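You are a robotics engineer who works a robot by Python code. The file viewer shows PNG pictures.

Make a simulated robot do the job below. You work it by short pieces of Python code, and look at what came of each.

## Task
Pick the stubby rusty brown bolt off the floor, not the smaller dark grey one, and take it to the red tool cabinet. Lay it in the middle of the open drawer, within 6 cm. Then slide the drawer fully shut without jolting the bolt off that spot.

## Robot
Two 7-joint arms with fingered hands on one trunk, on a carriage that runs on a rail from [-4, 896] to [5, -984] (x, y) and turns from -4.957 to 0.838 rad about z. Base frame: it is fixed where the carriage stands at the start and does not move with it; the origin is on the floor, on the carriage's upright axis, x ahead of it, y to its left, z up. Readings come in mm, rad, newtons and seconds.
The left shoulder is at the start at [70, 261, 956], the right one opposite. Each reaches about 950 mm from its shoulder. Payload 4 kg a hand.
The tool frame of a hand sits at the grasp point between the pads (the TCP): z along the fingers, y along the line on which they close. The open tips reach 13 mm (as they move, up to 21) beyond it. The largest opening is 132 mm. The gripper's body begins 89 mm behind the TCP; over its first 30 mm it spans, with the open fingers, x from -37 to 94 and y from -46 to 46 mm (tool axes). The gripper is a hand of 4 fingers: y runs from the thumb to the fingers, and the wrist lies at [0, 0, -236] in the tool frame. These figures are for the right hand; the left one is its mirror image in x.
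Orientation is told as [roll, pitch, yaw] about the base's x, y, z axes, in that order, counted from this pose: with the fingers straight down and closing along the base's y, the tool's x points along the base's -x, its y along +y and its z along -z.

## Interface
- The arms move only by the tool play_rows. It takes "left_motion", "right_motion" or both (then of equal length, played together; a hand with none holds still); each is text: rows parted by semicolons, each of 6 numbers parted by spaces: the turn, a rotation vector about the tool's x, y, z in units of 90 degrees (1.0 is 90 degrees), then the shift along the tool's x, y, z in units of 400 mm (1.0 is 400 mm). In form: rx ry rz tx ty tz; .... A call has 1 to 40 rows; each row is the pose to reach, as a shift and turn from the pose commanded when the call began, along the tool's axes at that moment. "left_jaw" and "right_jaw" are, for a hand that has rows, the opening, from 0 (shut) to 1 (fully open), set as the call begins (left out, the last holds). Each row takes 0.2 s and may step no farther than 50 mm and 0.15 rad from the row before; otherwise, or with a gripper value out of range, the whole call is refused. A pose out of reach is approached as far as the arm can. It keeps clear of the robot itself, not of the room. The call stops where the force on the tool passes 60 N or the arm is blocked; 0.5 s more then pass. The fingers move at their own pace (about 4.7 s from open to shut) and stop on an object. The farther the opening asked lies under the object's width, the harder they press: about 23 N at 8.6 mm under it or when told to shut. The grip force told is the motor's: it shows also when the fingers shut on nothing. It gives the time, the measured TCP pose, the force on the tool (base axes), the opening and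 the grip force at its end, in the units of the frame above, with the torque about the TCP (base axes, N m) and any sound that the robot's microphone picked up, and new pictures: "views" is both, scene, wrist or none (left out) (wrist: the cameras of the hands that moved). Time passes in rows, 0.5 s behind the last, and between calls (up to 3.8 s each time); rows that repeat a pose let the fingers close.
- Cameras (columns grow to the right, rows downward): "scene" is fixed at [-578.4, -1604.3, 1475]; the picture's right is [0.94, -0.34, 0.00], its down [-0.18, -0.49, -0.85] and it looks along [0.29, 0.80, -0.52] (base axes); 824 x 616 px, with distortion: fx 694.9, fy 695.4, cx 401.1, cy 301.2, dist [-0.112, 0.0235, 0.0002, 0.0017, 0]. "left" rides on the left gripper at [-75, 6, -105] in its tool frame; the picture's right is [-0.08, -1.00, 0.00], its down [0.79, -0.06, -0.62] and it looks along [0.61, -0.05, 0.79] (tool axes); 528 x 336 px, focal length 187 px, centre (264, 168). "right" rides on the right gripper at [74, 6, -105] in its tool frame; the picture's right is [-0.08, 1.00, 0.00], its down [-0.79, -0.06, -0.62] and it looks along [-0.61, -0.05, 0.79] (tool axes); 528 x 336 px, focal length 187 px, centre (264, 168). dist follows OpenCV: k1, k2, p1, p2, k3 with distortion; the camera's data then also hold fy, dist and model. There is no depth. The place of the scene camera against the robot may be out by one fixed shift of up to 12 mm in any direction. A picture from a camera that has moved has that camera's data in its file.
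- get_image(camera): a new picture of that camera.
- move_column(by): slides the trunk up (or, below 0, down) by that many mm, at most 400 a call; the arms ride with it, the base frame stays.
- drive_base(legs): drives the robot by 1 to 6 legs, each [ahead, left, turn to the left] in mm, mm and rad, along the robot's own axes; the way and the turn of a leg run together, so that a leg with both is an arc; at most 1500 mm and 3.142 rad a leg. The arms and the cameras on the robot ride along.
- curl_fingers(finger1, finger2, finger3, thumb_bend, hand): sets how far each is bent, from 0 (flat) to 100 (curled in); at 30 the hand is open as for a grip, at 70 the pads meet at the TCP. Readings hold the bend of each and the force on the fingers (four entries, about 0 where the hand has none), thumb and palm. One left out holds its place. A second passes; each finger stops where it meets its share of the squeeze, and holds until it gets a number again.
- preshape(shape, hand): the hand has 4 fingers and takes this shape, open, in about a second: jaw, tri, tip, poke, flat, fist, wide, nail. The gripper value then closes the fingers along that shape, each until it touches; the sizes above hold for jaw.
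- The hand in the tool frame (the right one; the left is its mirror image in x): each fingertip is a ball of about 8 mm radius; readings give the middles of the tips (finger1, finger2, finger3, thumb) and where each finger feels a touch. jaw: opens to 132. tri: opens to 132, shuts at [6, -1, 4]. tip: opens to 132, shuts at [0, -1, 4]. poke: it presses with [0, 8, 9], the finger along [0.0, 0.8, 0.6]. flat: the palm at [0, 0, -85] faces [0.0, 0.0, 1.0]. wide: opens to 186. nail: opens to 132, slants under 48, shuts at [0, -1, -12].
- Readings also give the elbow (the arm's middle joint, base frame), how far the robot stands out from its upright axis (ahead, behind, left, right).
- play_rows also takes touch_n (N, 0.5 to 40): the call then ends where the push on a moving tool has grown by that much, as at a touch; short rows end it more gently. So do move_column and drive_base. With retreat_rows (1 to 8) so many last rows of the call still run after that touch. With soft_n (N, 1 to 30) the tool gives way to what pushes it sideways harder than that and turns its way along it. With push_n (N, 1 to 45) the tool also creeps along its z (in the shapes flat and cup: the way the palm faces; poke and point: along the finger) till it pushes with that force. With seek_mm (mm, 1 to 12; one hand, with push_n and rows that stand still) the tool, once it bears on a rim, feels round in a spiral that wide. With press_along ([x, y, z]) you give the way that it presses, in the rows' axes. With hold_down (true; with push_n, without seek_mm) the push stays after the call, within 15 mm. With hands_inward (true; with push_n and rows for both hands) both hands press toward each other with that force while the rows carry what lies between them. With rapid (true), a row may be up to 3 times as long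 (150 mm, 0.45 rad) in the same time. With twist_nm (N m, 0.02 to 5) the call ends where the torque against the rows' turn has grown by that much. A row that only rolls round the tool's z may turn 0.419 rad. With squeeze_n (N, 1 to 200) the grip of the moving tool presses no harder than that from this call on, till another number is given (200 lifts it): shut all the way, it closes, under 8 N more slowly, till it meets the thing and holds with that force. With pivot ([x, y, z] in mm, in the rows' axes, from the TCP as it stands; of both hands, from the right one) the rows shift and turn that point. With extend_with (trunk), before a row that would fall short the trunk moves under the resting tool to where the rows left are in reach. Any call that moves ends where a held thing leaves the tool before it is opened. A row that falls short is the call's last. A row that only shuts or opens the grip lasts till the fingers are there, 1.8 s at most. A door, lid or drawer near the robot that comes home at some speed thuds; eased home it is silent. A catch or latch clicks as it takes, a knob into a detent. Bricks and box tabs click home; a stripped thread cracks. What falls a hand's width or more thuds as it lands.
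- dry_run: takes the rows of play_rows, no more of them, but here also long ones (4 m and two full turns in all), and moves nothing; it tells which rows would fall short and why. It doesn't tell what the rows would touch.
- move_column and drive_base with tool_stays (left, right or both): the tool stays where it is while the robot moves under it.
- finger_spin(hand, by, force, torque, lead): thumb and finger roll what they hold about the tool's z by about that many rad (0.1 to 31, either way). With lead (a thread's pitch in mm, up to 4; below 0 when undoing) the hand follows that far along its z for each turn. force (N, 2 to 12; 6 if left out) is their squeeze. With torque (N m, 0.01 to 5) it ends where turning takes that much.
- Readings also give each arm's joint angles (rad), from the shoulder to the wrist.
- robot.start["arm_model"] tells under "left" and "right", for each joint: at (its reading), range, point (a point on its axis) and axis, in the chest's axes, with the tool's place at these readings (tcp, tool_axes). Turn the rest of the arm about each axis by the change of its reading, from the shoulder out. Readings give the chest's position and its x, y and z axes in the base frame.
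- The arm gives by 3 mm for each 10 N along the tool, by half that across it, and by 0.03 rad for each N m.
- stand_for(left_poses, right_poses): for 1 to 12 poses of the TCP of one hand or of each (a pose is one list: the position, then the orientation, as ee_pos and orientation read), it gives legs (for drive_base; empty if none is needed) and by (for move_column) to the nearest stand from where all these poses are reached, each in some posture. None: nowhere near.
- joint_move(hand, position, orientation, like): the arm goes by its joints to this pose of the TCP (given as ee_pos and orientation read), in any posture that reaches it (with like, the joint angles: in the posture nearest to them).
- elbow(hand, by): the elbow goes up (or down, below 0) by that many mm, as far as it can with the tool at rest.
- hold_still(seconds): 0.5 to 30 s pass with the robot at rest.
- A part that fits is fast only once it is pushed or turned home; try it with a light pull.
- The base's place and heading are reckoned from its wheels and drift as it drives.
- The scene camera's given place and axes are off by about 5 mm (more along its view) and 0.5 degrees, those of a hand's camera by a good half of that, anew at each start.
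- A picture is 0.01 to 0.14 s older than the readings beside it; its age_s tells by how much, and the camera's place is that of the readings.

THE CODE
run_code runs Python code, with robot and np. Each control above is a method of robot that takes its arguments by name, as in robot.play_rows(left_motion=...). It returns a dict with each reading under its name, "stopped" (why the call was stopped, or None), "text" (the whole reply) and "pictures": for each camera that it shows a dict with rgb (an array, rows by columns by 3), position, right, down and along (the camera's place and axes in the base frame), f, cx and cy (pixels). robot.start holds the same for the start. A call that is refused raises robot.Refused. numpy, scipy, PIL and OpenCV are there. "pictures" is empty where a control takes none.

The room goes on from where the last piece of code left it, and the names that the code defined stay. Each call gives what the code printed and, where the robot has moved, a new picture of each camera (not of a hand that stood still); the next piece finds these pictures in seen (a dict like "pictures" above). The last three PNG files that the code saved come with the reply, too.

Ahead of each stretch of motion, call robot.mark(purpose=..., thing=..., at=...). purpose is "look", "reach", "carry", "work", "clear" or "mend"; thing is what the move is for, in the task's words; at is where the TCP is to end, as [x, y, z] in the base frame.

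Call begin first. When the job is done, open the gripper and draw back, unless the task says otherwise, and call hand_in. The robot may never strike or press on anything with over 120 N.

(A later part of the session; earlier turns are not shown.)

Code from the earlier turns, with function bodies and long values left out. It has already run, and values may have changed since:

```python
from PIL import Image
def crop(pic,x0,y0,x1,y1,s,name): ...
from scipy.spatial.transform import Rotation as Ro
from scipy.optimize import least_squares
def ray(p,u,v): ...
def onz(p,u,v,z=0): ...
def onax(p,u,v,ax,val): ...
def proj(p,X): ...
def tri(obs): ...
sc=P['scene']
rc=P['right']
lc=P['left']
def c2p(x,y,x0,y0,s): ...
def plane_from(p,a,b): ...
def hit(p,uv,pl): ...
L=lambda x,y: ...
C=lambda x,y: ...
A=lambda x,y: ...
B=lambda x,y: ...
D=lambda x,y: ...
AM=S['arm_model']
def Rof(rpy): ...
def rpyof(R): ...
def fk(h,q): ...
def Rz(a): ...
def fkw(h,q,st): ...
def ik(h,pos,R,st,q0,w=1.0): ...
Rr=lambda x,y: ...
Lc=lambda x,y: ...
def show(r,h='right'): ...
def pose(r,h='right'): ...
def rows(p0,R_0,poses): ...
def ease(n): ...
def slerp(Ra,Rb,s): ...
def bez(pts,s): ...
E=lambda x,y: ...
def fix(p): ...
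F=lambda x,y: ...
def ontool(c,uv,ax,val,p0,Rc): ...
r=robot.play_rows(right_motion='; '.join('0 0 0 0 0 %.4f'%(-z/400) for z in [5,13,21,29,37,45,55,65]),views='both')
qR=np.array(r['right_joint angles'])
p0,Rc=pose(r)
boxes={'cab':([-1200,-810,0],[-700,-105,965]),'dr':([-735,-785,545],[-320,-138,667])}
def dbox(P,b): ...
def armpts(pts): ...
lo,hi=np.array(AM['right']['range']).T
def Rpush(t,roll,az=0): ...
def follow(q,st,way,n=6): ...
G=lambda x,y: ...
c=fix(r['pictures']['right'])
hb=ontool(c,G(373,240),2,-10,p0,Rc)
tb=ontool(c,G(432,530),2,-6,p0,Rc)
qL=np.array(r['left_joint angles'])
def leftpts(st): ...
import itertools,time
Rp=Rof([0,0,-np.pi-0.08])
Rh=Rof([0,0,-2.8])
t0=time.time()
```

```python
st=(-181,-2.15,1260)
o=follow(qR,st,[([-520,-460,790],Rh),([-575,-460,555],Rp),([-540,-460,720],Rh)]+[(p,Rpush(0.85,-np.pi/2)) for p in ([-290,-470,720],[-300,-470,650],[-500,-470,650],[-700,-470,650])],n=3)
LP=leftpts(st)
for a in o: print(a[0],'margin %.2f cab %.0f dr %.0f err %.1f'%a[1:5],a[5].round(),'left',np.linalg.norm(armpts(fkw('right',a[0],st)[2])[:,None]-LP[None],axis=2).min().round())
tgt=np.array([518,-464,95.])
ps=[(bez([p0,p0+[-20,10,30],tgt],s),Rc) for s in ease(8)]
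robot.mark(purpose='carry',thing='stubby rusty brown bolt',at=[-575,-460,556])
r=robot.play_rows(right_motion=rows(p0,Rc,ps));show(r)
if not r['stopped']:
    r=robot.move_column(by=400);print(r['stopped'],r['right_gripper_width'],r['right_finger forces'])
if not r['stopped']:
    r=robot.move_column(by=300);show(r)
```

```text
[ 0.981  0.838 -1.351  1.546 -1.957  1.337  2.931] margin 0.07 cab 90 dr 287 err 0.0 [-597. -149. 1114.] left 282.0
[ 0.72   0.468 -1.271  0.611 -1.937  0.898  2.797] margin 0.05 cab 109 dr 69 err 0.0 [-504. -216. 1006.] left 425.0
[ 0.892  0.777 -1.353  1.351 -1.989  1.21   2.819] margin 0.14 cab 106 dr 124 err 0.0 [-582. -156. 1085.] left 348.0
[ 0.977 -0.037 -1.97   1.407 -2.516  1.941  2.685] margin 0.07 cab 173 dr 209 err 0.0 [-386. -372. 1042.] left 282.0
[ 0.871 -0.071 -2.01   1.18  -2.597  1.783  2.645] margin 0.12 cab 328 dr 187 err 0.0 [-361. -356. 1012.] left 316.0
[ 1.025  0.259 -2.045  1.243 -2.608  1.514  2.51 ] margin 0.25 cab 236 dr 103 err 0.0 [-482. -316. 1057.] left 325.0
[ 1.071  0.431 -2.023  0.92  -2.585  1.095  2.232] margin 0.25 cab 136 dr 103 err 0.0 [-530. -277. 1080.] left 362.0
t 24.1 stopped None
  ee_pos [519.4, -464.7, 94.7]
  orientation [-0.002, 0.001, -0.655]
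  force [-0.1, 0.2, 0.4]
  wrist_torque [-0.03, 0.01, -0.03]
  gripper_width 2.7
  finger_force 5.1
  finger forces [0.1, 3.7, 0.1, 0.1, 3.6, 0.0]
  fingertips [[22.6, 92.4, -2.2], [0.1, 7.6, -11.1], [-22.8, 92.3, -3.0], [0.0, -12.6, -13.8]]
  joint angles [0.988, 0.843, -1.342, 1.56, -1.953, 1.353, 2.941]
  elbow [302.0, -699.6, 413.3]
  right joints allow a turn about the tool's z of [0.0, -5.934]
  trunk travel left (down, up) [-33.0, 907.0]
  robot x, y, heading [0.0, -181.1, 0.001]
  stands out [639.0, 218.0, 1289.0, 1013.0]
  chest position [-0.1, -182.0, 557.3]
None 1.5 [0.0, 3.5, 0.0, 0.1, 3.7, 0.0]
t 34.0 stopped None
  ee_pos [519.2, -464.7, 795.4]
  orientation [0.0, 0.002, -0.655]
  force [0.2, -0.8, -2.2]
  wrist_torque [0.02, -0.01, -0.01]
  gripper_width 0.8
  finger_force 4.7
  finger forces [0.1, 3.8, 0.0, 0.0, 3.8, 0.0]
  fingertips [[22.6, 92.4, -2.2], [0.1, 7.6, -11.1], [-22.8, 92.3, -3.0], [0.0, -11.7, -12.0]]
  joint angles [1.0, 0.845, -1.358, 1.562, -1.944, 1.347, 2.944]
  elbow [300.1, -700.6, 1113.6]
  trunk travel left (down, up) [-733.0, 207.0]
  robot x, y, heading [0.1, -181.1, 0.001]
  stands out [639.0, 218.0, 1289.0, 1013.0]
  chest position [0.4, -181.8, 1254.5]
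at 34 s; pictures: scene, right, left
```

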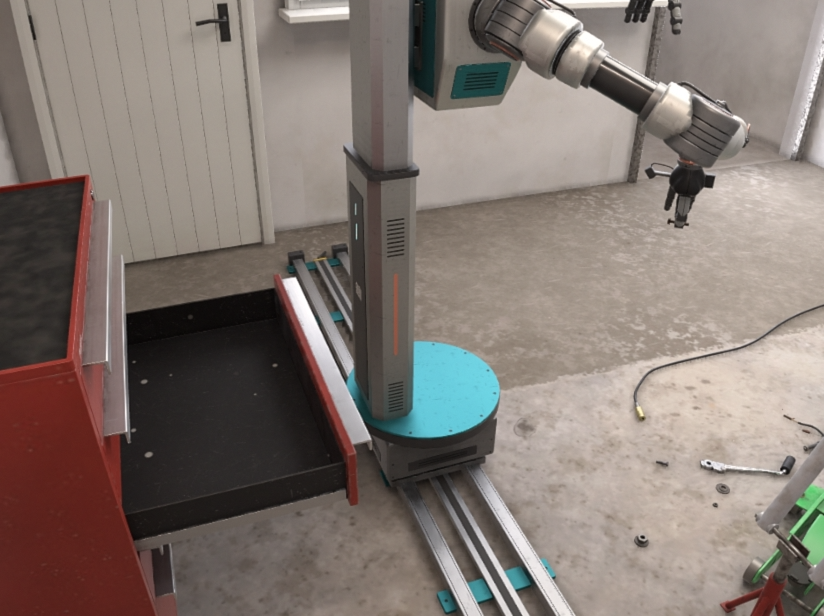

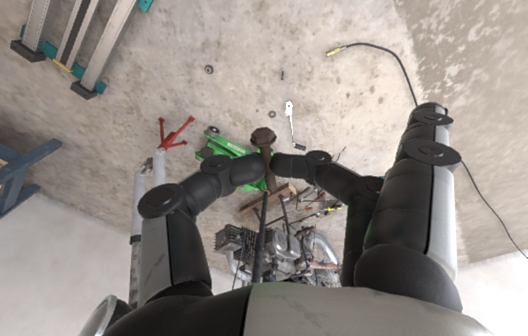

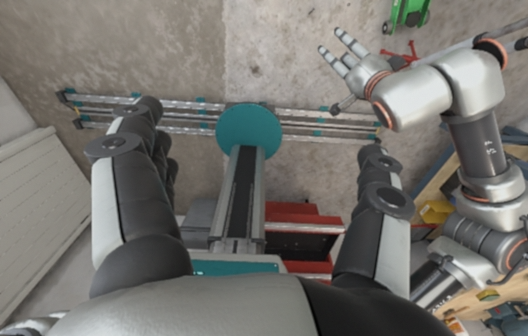

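```python
crop(seen['right'],200,100,380,220,6,'a.png')
lc3=seen['left'];crop(lc3,255,190,355,290,10,'b.png')
crop(seen['scene'],630,140,740,250,8,'c.png')
print((proj(lc3,[[-361,-784,666],[-361,-784,545],[-324,-754,661],[-701,-759,792],[-701,-759,921],[-737,-769,636]])-[255,190]+.5)*10)
p0,Rc=pose(r);print((proj(sc,[p0+Rc@[0,0,-8],p0+Rc@[74,6,-105]])-[630,140]+.5)*8)
```

```text
[[ 867.784  428.613]
 [ 807.98   264.758]
 [ 836.217  383.265]
 [ 723.366  889.148]
 [ 779.166 1118.24 ]
 [ 667.423  682.307]]
[[387.334 670.407]
 [186.662 316.802]]
at 34 s; pictures: a.png, b.png, c.png
```

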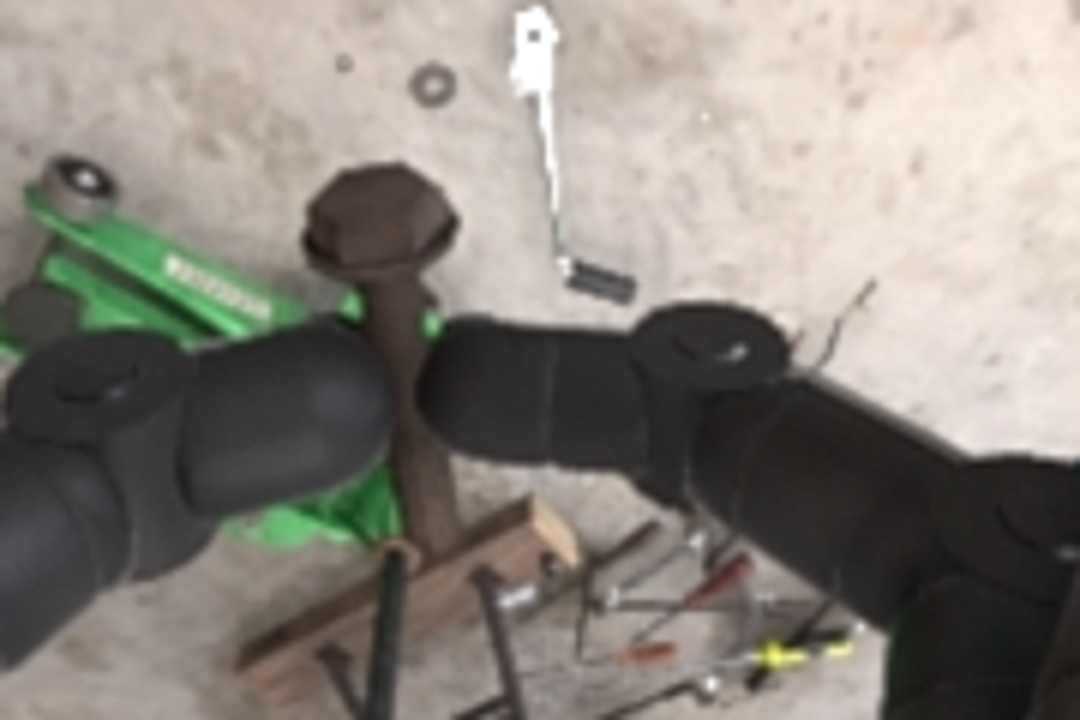

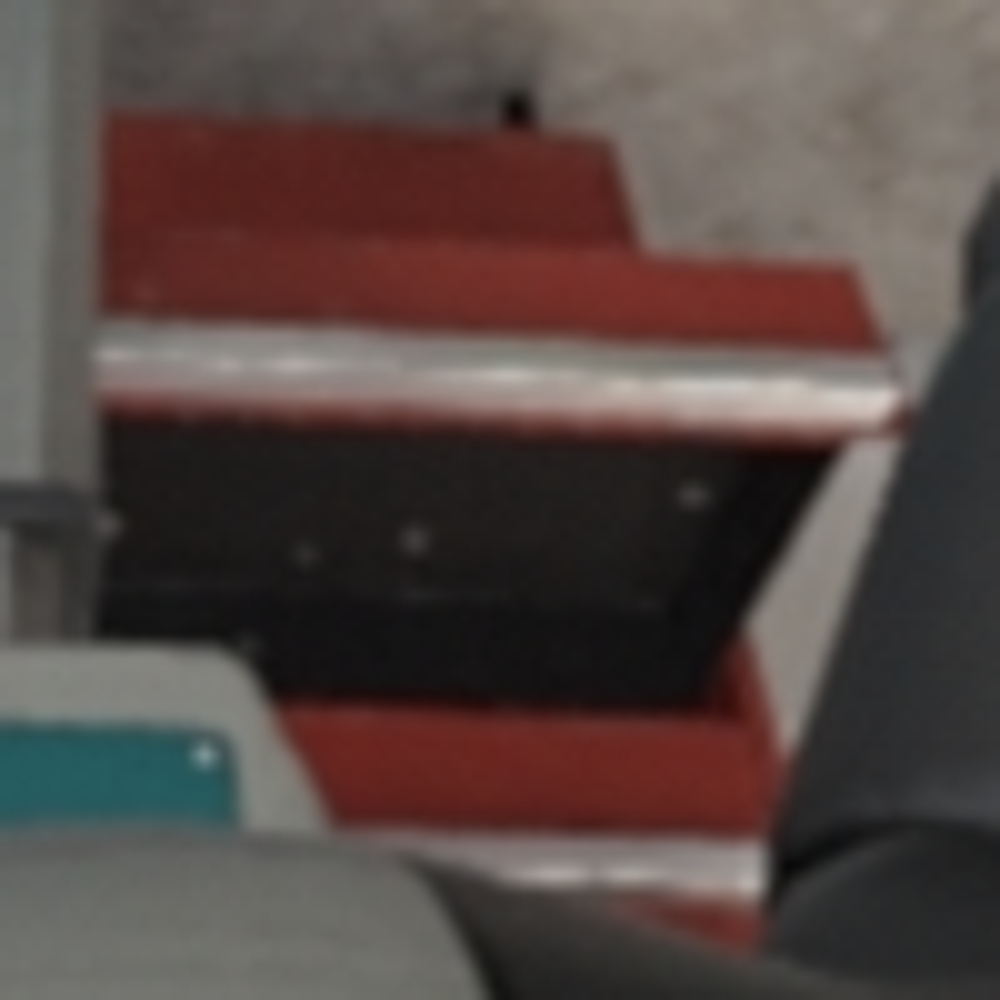

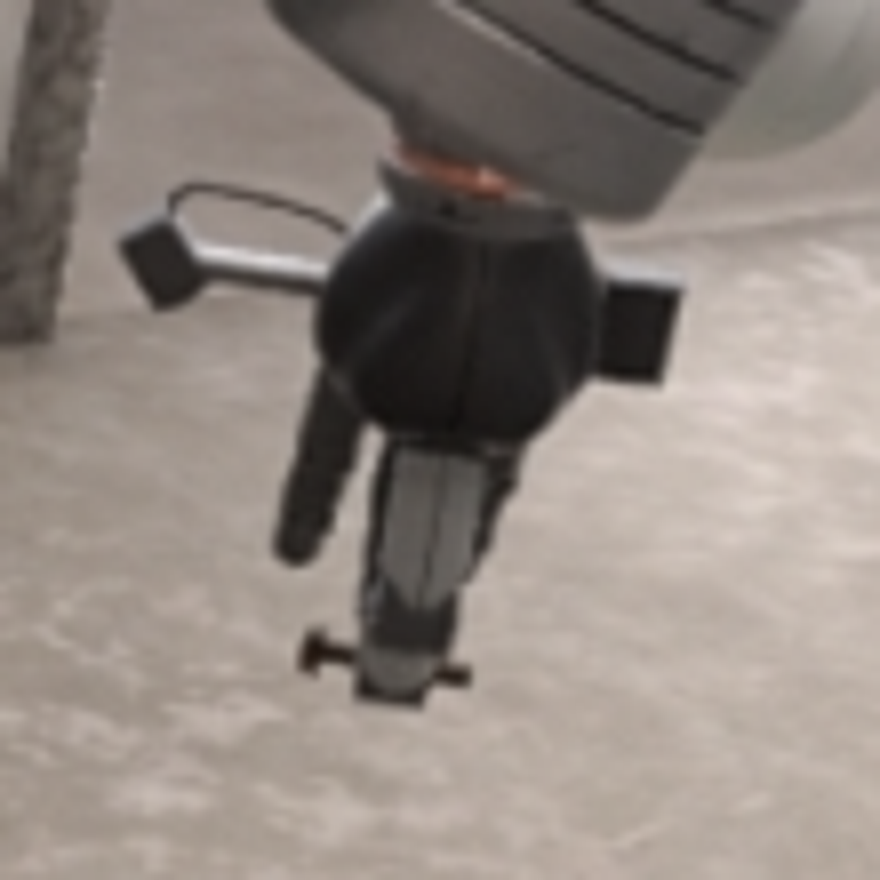

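```python
H=lambda x,y:c2p(x,y,255,190,10)
print('low corner',tri([(sc,*A(487,1099)),(lc3,*H(850,264))]))
print('top corner',tri([(sc,*A(475,868)),(lc3,*H(915,420))]))
print('handle',tri([(sc,*A(546,803)),(lc3,*H(897,392))]))
print('spot',tri([(sc,*D(352,148)),(lc3,*H(692,493))]))
for z in (545,555): print('back wall',onz(lc3,*H(150,585),z),onz(lc3,*H(650,604),z))
```

```text
low corner (array([-358.351, -801.979,  553.082]), [9.1, 9.1])
top corner (array([-356.568, -801.773,  671.495]), [11.4, 11.4])
handle (array([-323.277, -779.07 ,  674.373]), [10.0, 10.0])
spot (array([-639.429, -724.108,  622.968]), [81.4, 81.4])
back wall [-793.915 -391.317  545.   ] [-792.163 -791.733  545.   ]
back wall [-775.765 -389.383  555.   ] [-774.035 -784.608  555.   ]
at 34 s; pictures: none, as the robot has not moved
```

```python
r=robot.drive_base(legs=[[0,0,-2.15]]);show(r);print(r['left_ee_pos'])
```

```text
t 39.2 stopped None
  ee_pos [-500.7, -492.4, 794.8]
  orientation [0.002, 0.001, -2.743]
  force [1.3, 0.0, -0.2]
  wrist_torque [0.01, -0.03, 0.03]
  gripper_width 1.3
  finger_force 4.8
  finger forces [0.0, 4.2, 0.0, 0.0, 4.3, 0.0]
  fingertips [[22.6, 92.4, -2.2], [0.6, 6.7, -11.1], [-22.8, 92.3, -3.0], [-0.4, -11.2, -13.6]]
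  joint angles [1.0, 0.846, -1.358, 1.564, -1.943, 1.349, 2.944]
  elbow [-600.7, -182.1, 1113.7]
  trunk travel left (down, up) [-732.0, 208.0]
  robot x, y, heading [-1.5, -178.6, -2.087]
  stands out [938.0, 1176.0, 611.0, 749.0]
  chest position [0.8, -181.3, 1256.3]
[-317.7, -609.9, 1213.5]
at 39 s; pictures: scene, right, left
```

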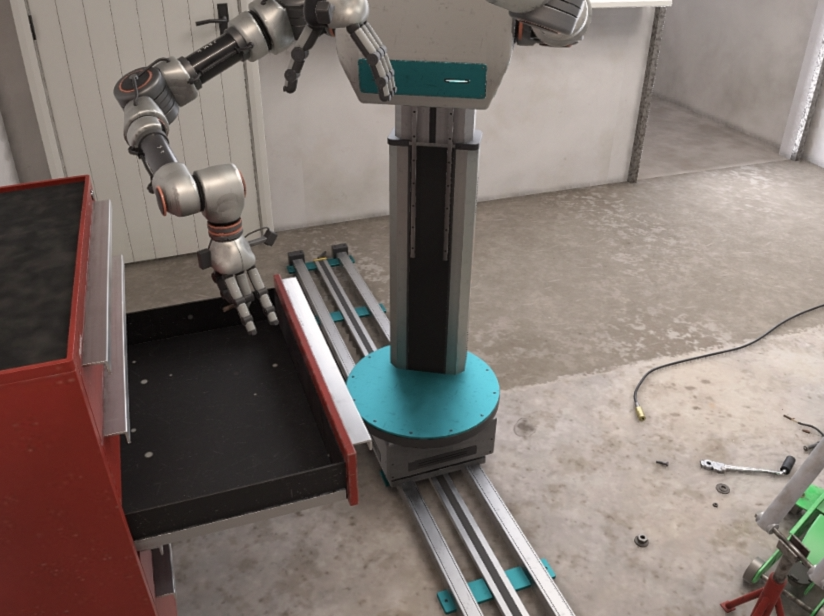

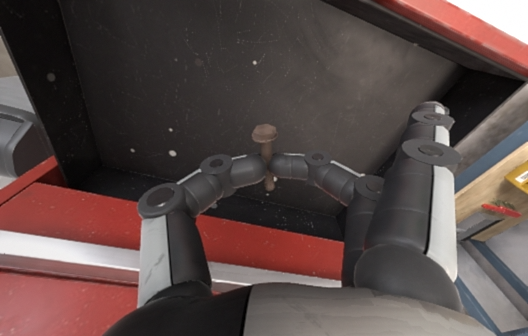

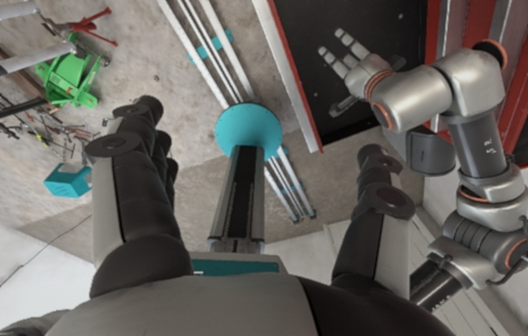

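```python
rc4=seen['right'];lc4=seen['left'];sc4=seen['scene']
def gam(p,g=0.55): return (255*(p['rgb']/255.)**g).astype(np.uint8)
crop(gam(rc4),0,0,528,336,2.8,'a.png')
crop(gam(lc4),250,0,480,170,5,'b.png')
```

```text
at 39 s; pictures: a.png, b.png
```

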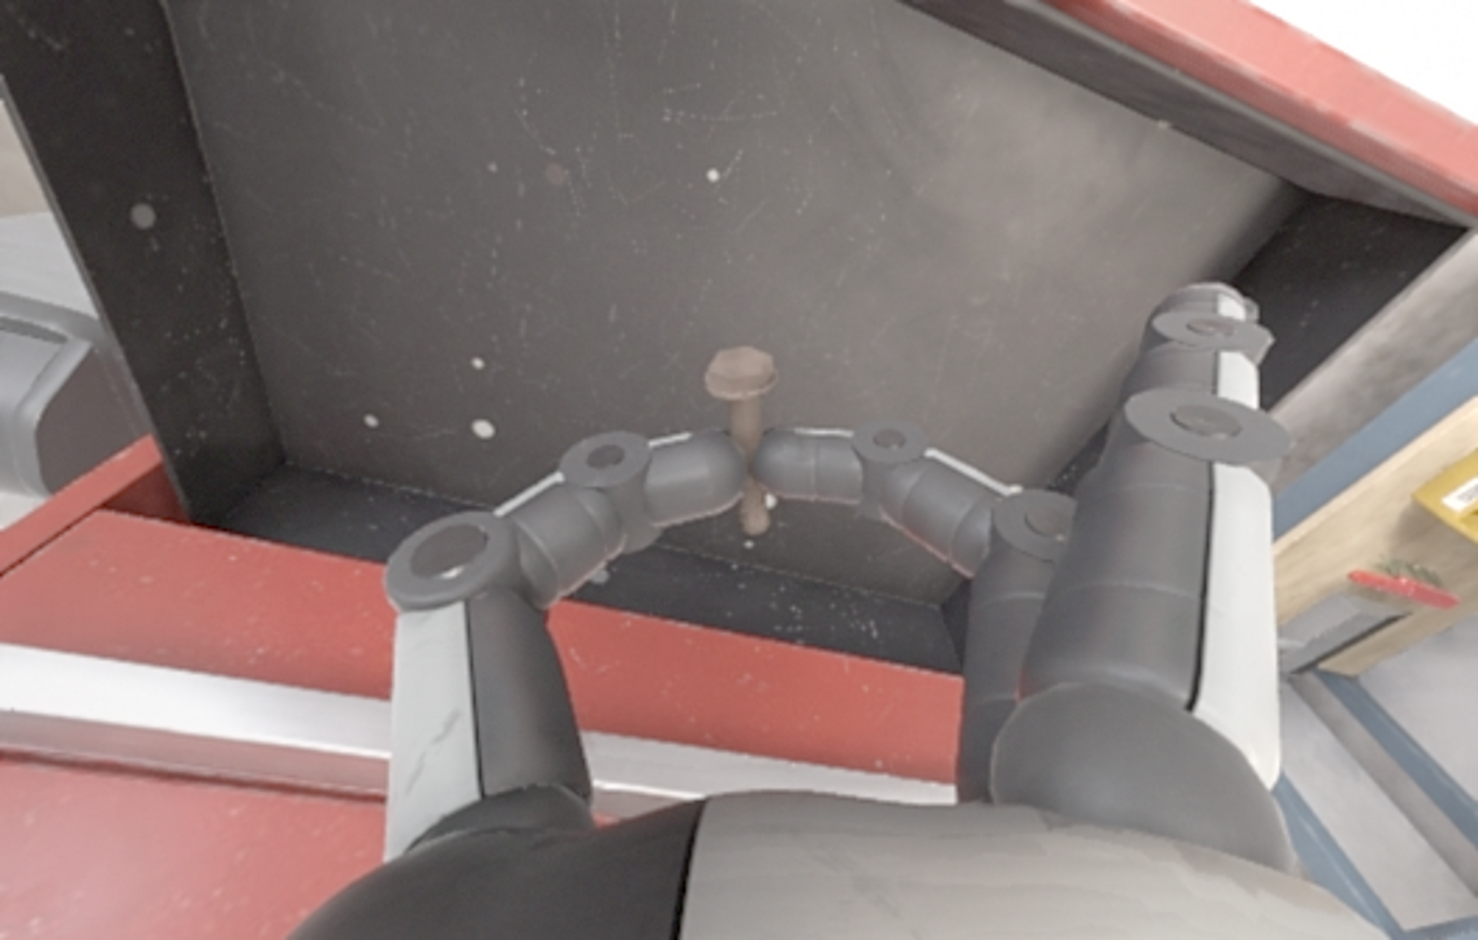

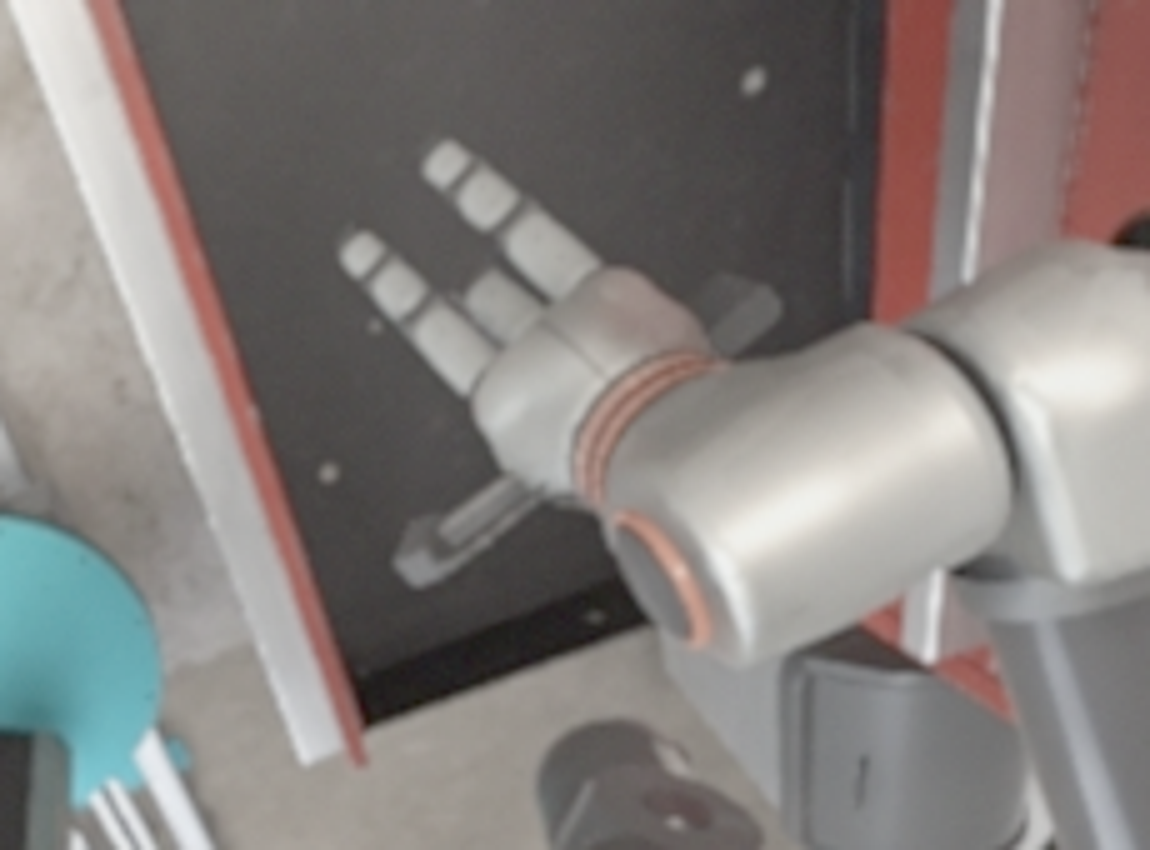

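```python
I=lambda x,y:c2p(x,y,0,0,2.8);J=lambda x,y:c2p(x,y,250,0,5)
c=fix(rc4)
for n,o in [('s1',[(sc,*C(612,562)),(c,*I(713,175)),(lc4,*J(375,327))]),('s1 hands',[(c,*I(713,175)),(lc4,*J(375,327))]),('s1 sr',[(sc,*C(612,562)),(c,*I(713,175))]),
  ('s2',[(sc,*B(444,860)),(c,*I(478,363))]),('s3',[(sc,*B(336,886)),(c,*I(483,428))]),('s4',[(sc,*B(296,807)),(c,*I(371,420))]),
  ('s5',[(sc,*D(352,148)),(c,*I(768,500)),(lc4,*J(753,80))]),('wall spot',[(sc,*B(521,627)),(c,*I(143,216)),(lc4,*J(595,617))]),
  ('side top near',[(sc,*A(428,906)),(c,*I(1474,228))]),('front top far',[(sc,*A(133,63)),(lc4,*J(355,768))]),('handle far',[(sc,*A(206,77)),(lc4,*J(302,765))]),('h2 far',[(sc,*B(247,378)),(lc4,*J(930,662))])]:
    print(n,tri(o))
for z in (555,562):
    print(z,[onz(c,*I(*uv),z).round() for uv in [(284,463),(940,605),(1310,193),(905,2),(165,2)]])
```

```text
s1 (array([-484.774, -473.31 ,  584.221]), [2.2, 6.6, 8.2])
s1 hands (array([-492.535, -468.479,  542.33 ]), [4.7, 4.7])
s1 sr (array([-482.334, -467.582,  581.745]), [0.6, 0.6])
s2 (array([-639.818, -348.865,  582.467]), [3.8, 3.8])
s3 (array([-696.048, -351.69 ,  580.081]), [5.1, 5.1])
s4 (array([-714.178, -273.931,  580.937]), [5.7, 5.7])
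s5 (array([-705.801, -552.58 ,  582.24 ]), [17.4, 28.1, 42.3])
wall spot (array([-579.288, -222.045,  638.872]), [3.4, 7.4, 5.7])
side top near (array([-383.042, -788.245,  656.516]), [2.2, 2.2])
front top far (array([-373.333, -222.779,  713.234]), [3.4, 3.4])
handle far (array([-338.087, -236.192,  704.951]), [2.0, 2.0])
h2 far (array([-693.443, -237.056,  827.315]), [0.8, 0.8])
555 [array([-798., -192.,  555.]), array([-790., -806.,  555.]), array([-383., -807.,  555.]), array([-384., -536.,  555.]), array([-499., -191.,  555.])]
562 [array([-790., -197.,  562.]), array([-783., -799.,  562.]), array([-384., -800.,  562.]), array([-385., -535.,  562.]), array([-498., -196.,  562.])]
at 39 s; pictures: none, as the robot has not moved
```

```python
p0,Rc=pose(r)
tips=np.array(r['right_fingertips'])@Rc.T+p0
crop(gam(sc4,0.7),180,210,300,350,8,'a.png')
print((proj(sc,np.vstack([tips,p0+Rc@[74,6,-105]]))-[180,210]+.5)*8)
print(r['chest axes'])
```

```text
[[ 743.19   947.256]
 [ 449.581  798.469]
 [ 568.045 1022.857]
 [ 403.864  760.577]
 [ 675.638  328.81 ]]
[[-0.4955, -0.8686, 0.0], [0.8686, -0.4955, 0.0004], [-0.0004, 0.0002, 1.0]]
at 39 s; pictures: a.png
```

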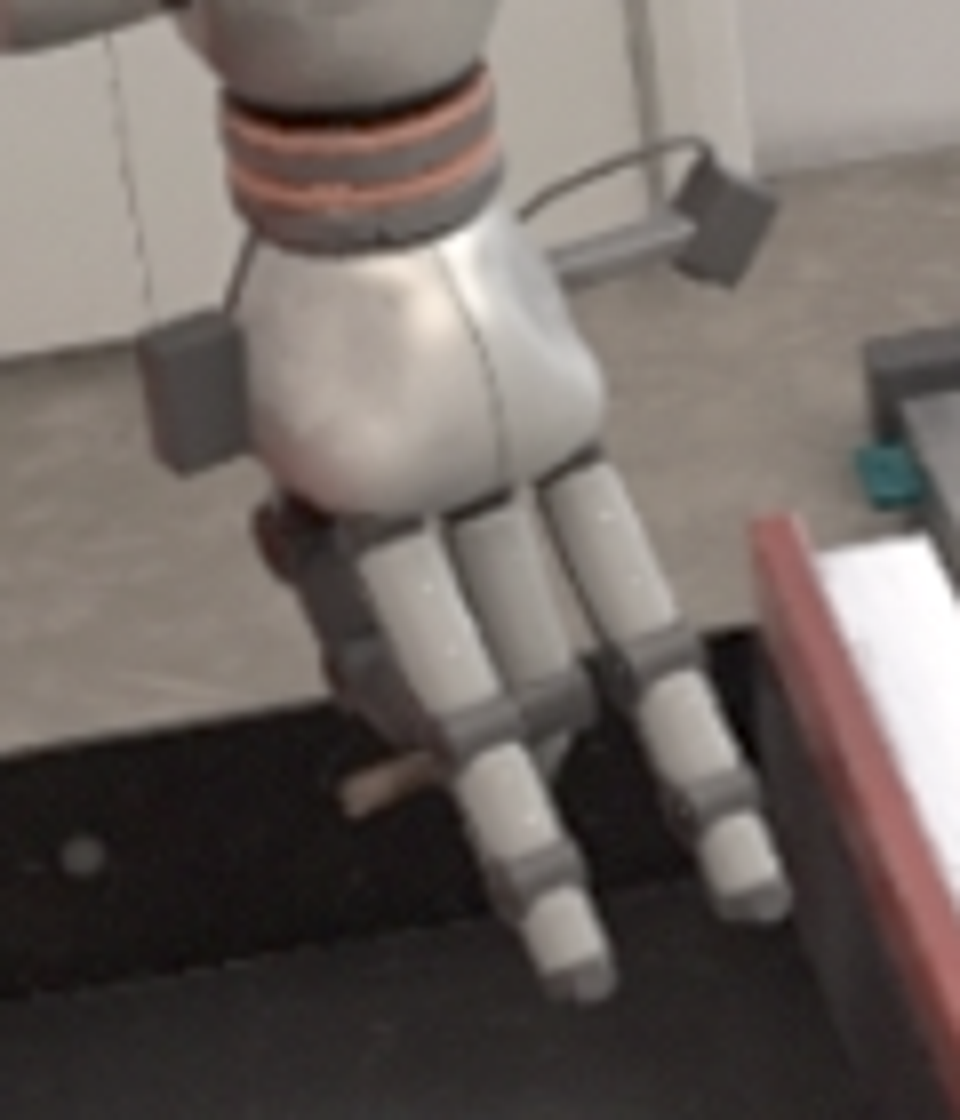

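```python
K=lambda x,y:c2p(x,y,180,210,8)
def xf(p,R=np.eye(3),t=np.zeros(3),about=None):
    q=dict(p);o=np.array(p['position']);ab=o if about is None else np.array(about)
    q['position']=R@(o-ab)+ab+t
    for k in('right','down','along'): q[k]=R@np.array(p[k])
    return q
def mount(p,v):
    M=np.c_[p['right'],p['down'],p['along']];return xf(p,Ro.from_rotvec(M@v[:3]).as_matrix(),M@v[3:])
a7=lambda x,y:c2p(x,y,620,420,7);b8=lambda x,y:c2p(x,y,200,70,8)
obs={'s1':[('sc',C(612,562)),('r4',I(713,175)),('l4',J(375,327))],
's0':[('sc',A(112,473)),('l4',J(329,472))],
's2':[('sc',B(444,860)),('r4',I(478,363))],'s3':[('sc',B(336,886)),('r4',I(483,428))],'s4':[('sc',B(296,807)),('r4',I(371,420))],
's5':[('sc',D(352,148)),('l4',J(753,80))],'s6':[('sc',B(294,1081)),('r4',I(768,500))],
'ws':[('sc',B(521,627)),('r4',I(143,216)),('l4',J(595,617))],
'stn':[('sc',A(428,906)),('r4',I(1474,228))],'ftf':[('sc',A(133,63)),('l4',J(355,768))],'hf':[('sc',A(206,77)),('l4',J(302,765))],'h2f':[('sc',B(247,378)),('l4',J(930,662))],
'lowc':[('sc',A(487,1099)),('l3',H(850,264))],'hn':[('sc',A(546,803)),('l3',H(897,392))],
'washer':[('sc',a7(720,480)),('r0',b8(333,396))],'nut':[('sc',a7(667,595)),('r0',b8(256,310)),('l0',Lc(526,30))],
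'fnut':[('sc',a7(157,822)),('r0',Rr(769,104)),('l0',Lc(373,465))]}
names=list(obs);ax=np.array([0,-181,0.])
def cams(v):
    d={'sc':mount(sc,v[:6]),'r0':mount(fix(rc),v[6:12]),'l0':mount(lc,v[12:18]),'l3':xf(mount(lc3,v[12:18]),t=np.array([0,v[19],0]))}
    d['r4']=xf(mount(fix(rc4),v[6:12]),Rz(v[18]),np.array([0,v[19],0]),ax);d['l4']=xf(mount(lc4,v[12:18]),Rz(v[18]),np.array([0,v[19],0]),ax)
    return d
sig=np.r_[[.009]*3,[9]*3,[.005]*3,[1.5]*3,[.005]*3,[3]*3,.06,8]
def resid(x):
    v=x[:20];X=x[20:].reshape(-1,3);d=cams(v);out=[v/sig]
    for n,P_ in zip(names,X):
        for k,uv in obs[n]: out.append((proj(d[k],P_)[0]-uv)/0.6)
    T=(tips[[0,2]]-ax)@Rz(v[18]).T+ax+[0,v[19],0]
    out.append((proj(d['sc'],T)-[K(750,882),K(577,958)]).ravel()/1.0)
    zs=X[:7,2];out.append(zs-zs.mean())
    out.append([(X[names.index('washer'),2]-3)/2,(X[names.index('nut'),2]-4)/2])
    return np.concatenate(out)
d=cams(np.zeros(20));X0=np.array([tri([(d[k],*uv) for k,uv in obs[n]])[0] for n in names])
sol=least_squares(resid,np.r_[np.zeros(20),X0.ravel()],x_scale=np.r_[sig,np.ones(X0.size)*5],loss='soft_l1')
v=sol.x[:20];print(v,sol.cost,np.abs(sol.fun).max())
toR=lambda X:(np.array(X)-ax-[0,v[19],0])@Rz(v[18])+ax
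for n,X in zip(names,sol.x[20:].reshape(-1,3)): print(n,X.round(),'reckoned',toR(X).round())
zf=sol.x[20:].reshape(-1,3)[:7,2].mean()
c=mount(fix(rc4),v[6:12])
cs=np.array([onz(c,*I(*uv),zf) for uv in [(284,463),(940,605),(1310,193),(905,2),(165,2)]]);print(zf,cs.round())
print('middle',(cs[0]+cs[2])/2,'axis',np.arctan2(*(cs[2]-cs[1])[1::-1]),np.arctan2(*(cs[4]-cs[0])[1::-1]),np.arctan2(*(cs[0]-cs[1])[1::-1])-np.pi/2)
```

```text
[-0.001 -0.001 -0.008 -1.021  8.021 -3.335 -0.007  0.003  0.003  0.033  0.36  -0.211 -0.007 -0.003 -0.002 -2.594  0.608  1.903  0.003  6.984] 113.04933750647469 51.60358382082881
s1 [-485. -465.  565.] reckoned [-486. -470.  565.]
s0 [-427. -380.  566.] reckoned [-428. -386.  566.]
s2 [-648. -342.  566.] reckoned [-648. -347.  566.]
s3 [-705. -346.  565.] reckoned [-705. -352.  565.]
s4 [-723. -266.  565.] reckoned [-724. -271.  565.]
s5 [-703. -517.  565.] reckoned [-704. -522.  565.]
s6 [-730. -509.  566.] reckoned [-730. -514.  566.]
ws [-586. -197.  613.] reckoned [-586. -203.  613.]
stn [-383. -795.  650.] reckoned [-385. -801.  650.]
ftf [-370. -187.  680.] reckoned [-370. -193.  680.]
hf [-334. -202.  673.] reckoned [-334. -208.  673.]
h2f [-704. -207.  800.] reckoned [-704. -212.  800.]
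lowc [-366. -801.  547.] reckoned [-367. -807.  547.]
hn [-331. -777.  669.] reckoned [-333. -783.  669.]
washer [ 763. -630.    3.] reckoned [ 761. -639.    3.]
nut [ 698. -672.    3.] reckoned [ 697. -681.    3.]
fnut [ 427. -700.   14.] reckoned [ 426. -708.   14.]
565.4030449143768 [[-789. -201.  565.]
 [-786. -802.  565.]
 [-387. -801.  565.]
 [-387. -537.  565.]
 [-499. -202.  565.]]
middle [-587.826 -501.122  565.403] axis 0.0027244480311705913 -0.001694356559512455 0.004442163895891804
at 39 s; pictures: none, as the robot has not moved
```

```python
def rep(sol):
    v=sol.x[:20];d=cams(v)
    for n,X in zip(names,sol.x[20:].reshape(-1,3)): print(n,X.round(),[(k,(proj(d[k],X)[0]-uv).round(1)) for k,uv in obs[n]])
    print(sol.fun[-13:])
rep(sol)
print((proj(c,[[-690,-600,565],[-700,-560,565]])+.5)*2.8)
print(onz(sc,*D(352,148),565),onz(sc,*B(294,1081),565),onz(c,*I(768,500),565),onz(c,*I(749,544),565),onz(c,*I(1013,490),565),onz(lc4,*J(753,80),565))
```

```text
s1 [-485. -465.  565.] [('sc', array([ 0.1, -0. ])), ('r4', array([ 0.1, -0. ])), ('l4', array([0.4, 0.2]))]
s0 [-427. -380.  566.] [('sc', array([0. , 0.3])), ('l4', array([0.1, 0.3]))]
s2 [-648. -342.  566.] [('sc', array([-0.3, -0.1])), ('r4', array([ 0.1, -0.3]))]
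s3 [-705. -346.  565.] [('sc', array([ 0. , -0.1])), ('r4', array([0. , 0.1]))]
s4 [-723. -266.  565.] [('sc', array([0., 0.])), ('r4', array([-0.,  0.]))]
s5 [-703. -517.  565.] [('sc', array([ -0.4, -21.3])), ('l4', array([-9.7, -1.1]))]
s6 [-730. -509.  566.] [('sc', array([0.8, 2.8])), ('r4', array([-31. ,   0.6]))]
ws [-586. -197.  613.] [('sc', array([0., 0.])), ('r4', array([0., 0.])), ('l4', array([0. , 0.1]))]
stn [-383. -795.  650.] [('sc', array([-0.2,  0.1])), ('r4', array([ 0. , -0.1]))]
ftf [-370. -187.  680.] [('sc', array([-0.2, -0. ])), ('l4', array([-0.4, -0. ]))]
hf [-334. -202.  673.] [('sc', array([0.2, 0. ])), ('l4', array([ 0.4, -0. ]))]
h2f [-704. -207.  800.] [('sc', array([-0.1, -0.1])), ('l4', array([-0.2, -0.1]))]
lowc [-366. -801.  547.] [('sc', array([-0.1, -0. ])), ('l3', array([ 0.2, -0.2]))]
hn [-331. -777.  669.] [('sc', array([0., 0.])), ('l3', array([-0.1,  0.2]))]
washer [ 763. -630.    3.] [('sc', array([ 0.1, -0.1])), ('r0', array([ 0. , -0.2]))]
nut [ 698. -672.    3.] [('sc', array([ 0. , -0.2])), ('r0', array([-0.1, -0.2])), ('l0', array([0.1, 0. ]))]
fnut [ 427. -700.   14.] [('sc', array([-0. ,  0.1])), ('r0', array([0.3, 0.4])), ('l0', array([0.1, 0.6]))]
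[ 0.345  0.309  0.206 -0.08  -0.1    0.183  0.106 -0.095  0.001 -0.531  0.436 -0.042 -0.282]
[[792.376 490.39 ]
 [743.627 487.778]]
[-703.787 -559.     565.   ] [-729.017 -478.562  565.   ] [-706.452 -584.16   565.   ] [-762.427 -586.17   565.   ] [-631.767 -777.35   565.   ] [-740.369 -510.039  565.   ]
at 39 s; pictures: none, as the robot has not moved
```

```python
scF=xf(xf(mount(sc,v[:6]),t=np.array([0,-v[19],0])),Rz(-v[18]),about=ax)  # scene camera in the reckoned frame
def scf(p): q=dict(scF);q['rgb']=p['rgb'];return q
qR=np.array(r['right_joint angles']);st=(-181.3,-2.089,1256.3)
def axes_w(q,st,h='right'):
    m=AM[h];R=np.eye(3);out=[]
    for i in range(7):
        a=np.array(m['axis'][i]);a=a/np.linalg.norm(a);out.append(Rz(st[1])@R@a);R=R@Ro.from_rotvec(a*(q[i]-m['at'][i])).as_matrix()
    return np.array(out)
pp,RR,pts=fkw('right',qR,st);aw=axes_w(qR,st);print(pp,pts,aw)
def ring(cn,a,rad,n=24):
    u=np.cross(a,[0,0,1.]);u/=np.linalg.norm(u);w=np.cross(a,u);t=np.linspace(0,2*np.pi,n)
    return cn+rad*(np.outer(np.cos(t),u)+np.outer(np.sin(t),w))
from PIL import ImageDraw
def overlay(pic,box,s,sets,name):
    im=Image.fromarray(pic['rgb']).crop(box);im=im.resize((int(im.width*s),int(im.height*s)),Image.BICUBIC);dr=ImageDraw.Draw(im)
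    for Pn,col in sets:
        for u,w in (proj(pic,Pn)-box[:2]+.5)*s: dr.ellipse((u-2,w-2,u+2,w+2),fill=col)
    im.save(name)
sg=-np.sign(aw[5][0]);print(sg)
sets=[(ring(pts[5]+sg*aw[5]*100,aw[5],42),'lime'),(ring(pts[5]-sg*aw[5]*35,aw[5],42),'cyan'),(armpts(pts),'yellow')]
overlay(scf(sc4),(90,40,300,280),4.5,sets,'a.png')
overlay(mount(lc4,v[12:18]),(330,10,528,260),4,sets,'b.png')
```

```text
[-501.04  -491.211  795.861] [[-197.903 -149.039 1256.3  ]
 [-261.406 -112.831 1256.3  ]
 [-365.044 -125.593 1216.202]
 [-600.361 -185.175 1116.004]
 [-608.827 -289.534 1081.526]
 [-501.53  -491.36  1032.26 ]
 [-501.394 -491.338  977.261]] [[-0.869  0.495  0.   ]
 [ 0.268  0.469 -0.841]
 [-0.927 -0.114 -0.358]
 [-0.317 -0.274  0.908]
 [ 0.195 -0.956 -0.22 ]
 [ 0.98   0.2    0.002]
 [ 0.002  0.001 -1.   ]]
-1.0
at 39 s; pictures: a.png, b.png
```

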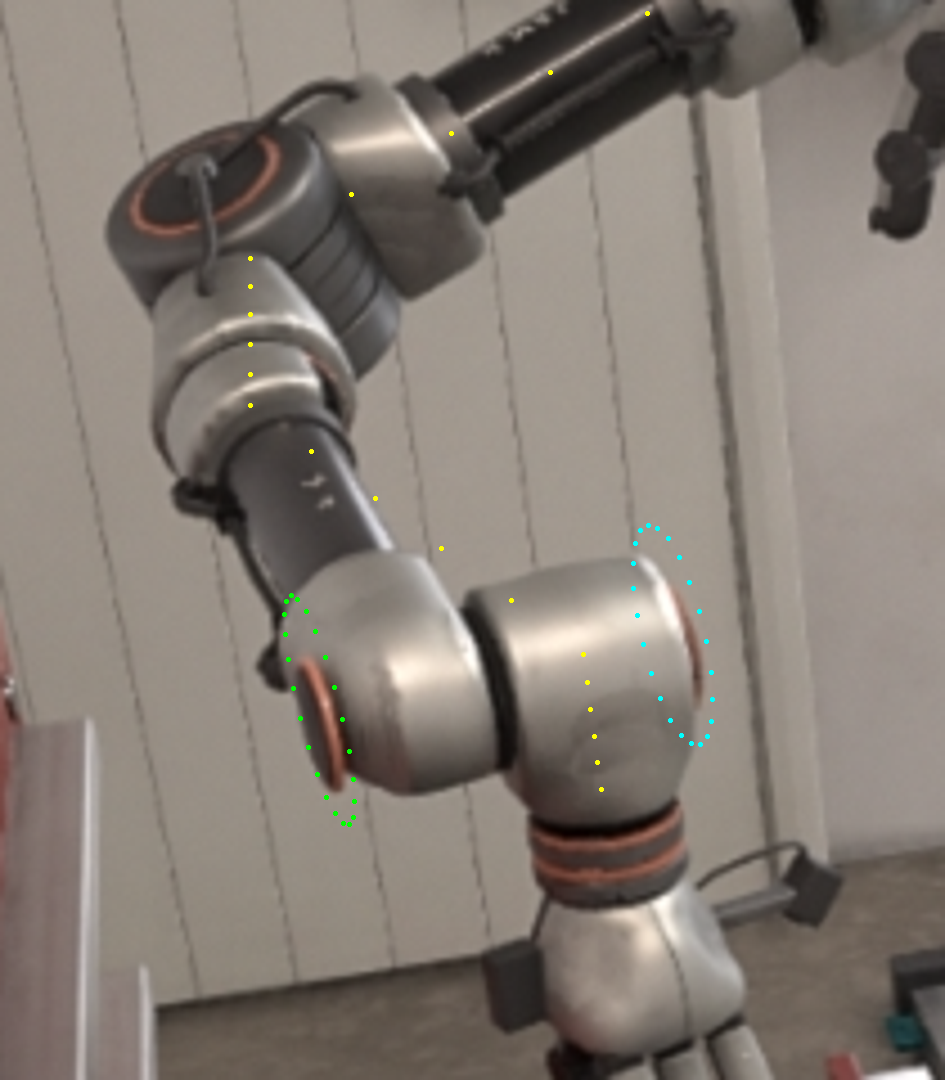

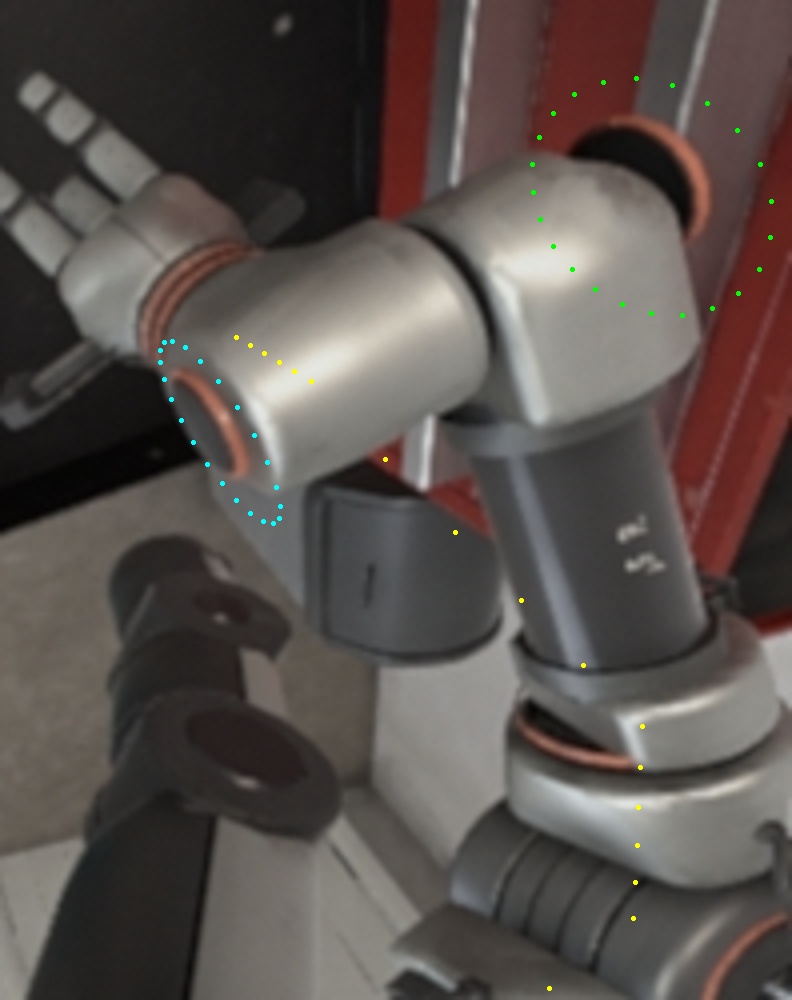

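```python
cabB=[([-1200,-835,0],[-738,-165,975]),([-740,-790,778],[-702,-205,802]),([-740,-790,900],[-702,-205,928])]
def clear(q,st):
    p,R,pts=fkw('right',q,st);aw=axes_w(q,st)
    j5=pts[4]+aw[4]*((pts[5]-pts[4])@aw[4]);u=(j5-pts[5])/np.linalg.norm(j5-pts[5])
    S_=[(ring(pts[5]+u*105,u,26),0),(np.linspace(j5,pts[4],8),48),(pts[3][None],75),(pts[5][None],45),((p+R@[-50,0,-105])[None],22),((p+R@[80,6,-110])[None],22),(np.linspace(pts[5],p-95*R[:,2],4),48)]
    return [round(min(dbox(P_,b) for b in cabB)-rad) for P_,rad in S_]
p0,Rc=pose(r)
c=fix(rc4);hb=ontool(c,I(741,375),2,-10,p0,Rc);tb=ontool(c,I(755,524),2,-6,p0,Rc);sk=np.arctan2(tb[1]-hb[1],hb[0]-tb[0]);print(hb,tb,sk)
def Rplace(t,yaw): return Ro.from_rotvec([0,t,0]).as_matrix()@Rof([0,0,yaw])
for x,t in [(-585,0),(-572,0),(-572,0.06),(-580,0.08),(-580,0.12)]:
    o=follow(qR,st,[([x,-498,562],Rplace(t,-np.pi-sk))],n=6)[0]
    print(x,t,o[0],round(o[4],1),clear(o[0],st),Rplace(t,-np.pi)[:,2])
```

```text
[ 23.245  -1.233 -10.   ] [-22.474  -1.081  -6.   ] 0.003324473672064098
-585 0 [ 0.751  0.466 -1.263  0.535 -1.882  0.907  2.687] 0.0 [11, 11, 139, 72, 81, 202, 69] [ 0.  0. -1.]
-572 0 [ 0.744  0.479 -1.279  0.598 -1.905  0.911  2.75 ] 0.0 [23, 22, 137, 85, 94, 213, 82] [ 0.  0. -1.]
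-572 0.06 [ 0.749  0.491 -1.31   0.66  -1.991  0.9    2.861] 0.0 [36, 34, 135, 99, 100, 221, 96] [-0.06   0.    -0.998]
-580 0.08 [ 0.754  0.489 -1.312  0.646 -2.006  0.893  2.863] 0.0 [33, 31, 135, 96, 95, 217, 92] [-0.08   0.    -0.997]
-580 0.12 [ 0.75   0.492 -1.308  0.684 -2.082  0.898  2.932] 0.0 [42, 39, 134, 105, 99, 222, 99] [-0.12   0.    -0.993]
at 39 s; pictures: none, as the robot has not moved
```

```python
Rpl=Ro.from_rotvec([-0.09,0,0]).as_matrix()@Rplace(0.06,-np.pi)
tgt=np.array([-577,-500,580.])
ps=[(bez([p0,[-560,-498,700],tgt],s),slerp(Rc,Rpl,s**1.4)) for s in ease(12)]
q=qR
for p,R in ps:
    q,e=ik('right',p,R,st,q);print(p.round(),q,round(e,1),min(clear(q,st)))
print(robot.dry_run(right_motion=rows(p0,Rc,ps+[(tgt-[0,0,22],Rpl)]))['text'])
```

```text
[-503. -493.  792.] [ 0.995  0.842 -1.359  1.551 -1.946  1.339  2.938] 0.0 118
[-508. -493.  782.] [ 0.984  0.838 -1.36   1.522 -1.95   1.318  2.924] 0.0 110
[-517. -494.  766.] [ 0.965  0.83  -1.362  1.476 -1.957  1.283  2.91 ] 0.0 94
[-528. -495.  746.] [ 0.939  0.817 -1.362  1.414 -1.966  1.236  2.899] 0.0 76
[-539. -496.  721.] [ 0.908  0.797 -1.36   1.338 -1.976  1.179  2.895] 0.0 57
[-549. -497.  694.] [ 0.873  0.77  -1.356  1.252 -1.986  1.116  2.897] 0.0 44
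[-559. -498.  665.] [ 0.838  0.736 -1.35   1.158 -1.993  1.051  2.904] 0.0 37
[-566. -499.  638.] [ 0.804  0.697 -1.341  1.062 -1.998  0.987  2.912] 0.0 36
[-571. -499.  615.] [ 0.776  0.657 -1.33   0.971 -1.999  0.93   2.917] 0.0 40
[-575. -500.  596.] [ 0.755  0.622 -1.32   0.893 -1.997  0.885  2.918] 0.0 35
[-576. -500.  584.] [ 0.741  0.598 -1.313  0.84  -1.995  0.856  2.917] 0.0 31
[-577. -500.  580.] [ 0.737  0.589 -1.31   0.82  -1.993  0.845  2.916] 0.0 30
every row is in reach
right fingertips at the last pose, as now bent (base frame): [[-554.0, -591.0, 568.0], [-576.0, -506.0, 570.0], [-600.0, -591.0, 571.0], [-576.0, -487.0, 570.0]]
at 39 s; pictures: scene
```

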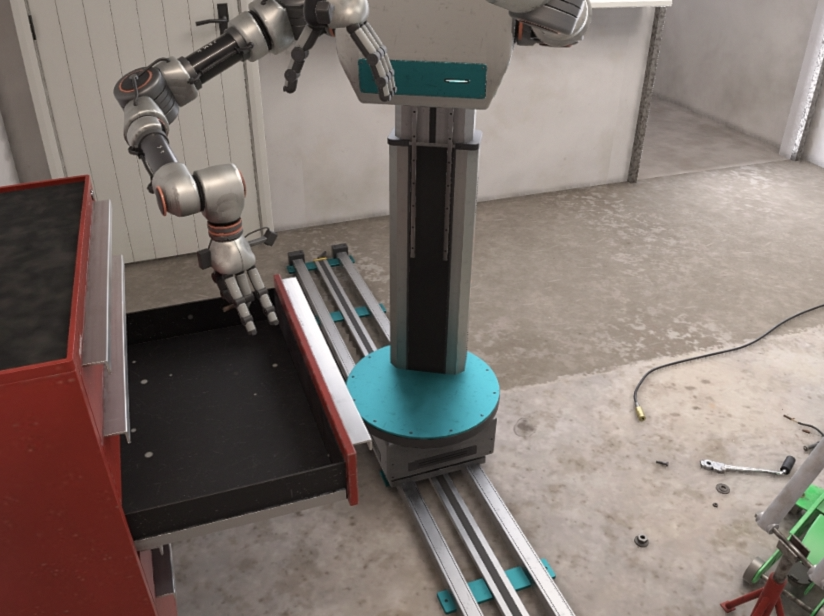

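```python
robot.mark(purpose='carry',thing='stubby rusty brown bolt',at=[-577,-500,563])
r=robot.play_rows(right_motion=rows(p0,Rc,ps),views='both');show(r)
rc5=r['pictures']['right'];crop(gam(rc5),0,0,528,336,2.8,'a.png')
st=(r['chest position'][1],-2.089,r['chest position'][2]);print(clear(np.array(r['right_joint angles']),st))
```

```text
t 42.1 stopped None
  ee_pos [-575.5, -500.6, 580.3]
  orientation [0.088, -0.061, 3.132]
  force [-0.2, -0.2, 0.1]
  wrist_torque [0.0, -0.02, -0.04]
  gripper_width 1.3
  finger_force 5.1
  finger forces [0.1, 3.9, 0.0, 0.1, 4.1, 0.0]
  fingertips [[22.6, 92.4, -2.2], [0.6, 6.7, -11.1], [-22.8, 92.3, -3.0], [-0.4, -11.2, -13.6]]
  joint angles [0.728, 0.592, -1.283, 0.833, -2.016, 0.86, 2.922]
  elbow [-532.2, -215.8, 1016.8]
  right joints allow a turn about the tool's z of [0.0, -5.934]
  trunk travel left (down, up) [-732.0, 208.0]
  robot x, y, heading [-1.6, -178.6, -2.087]
  stands out [938.0, 1176.0, 611.0, 748.0]
  chest position [1.1, -181.5, 1256.3]
[32, 30, 119, 95, 96, 208, 89]
at 42 s; pictures: scene, right, a.png
```

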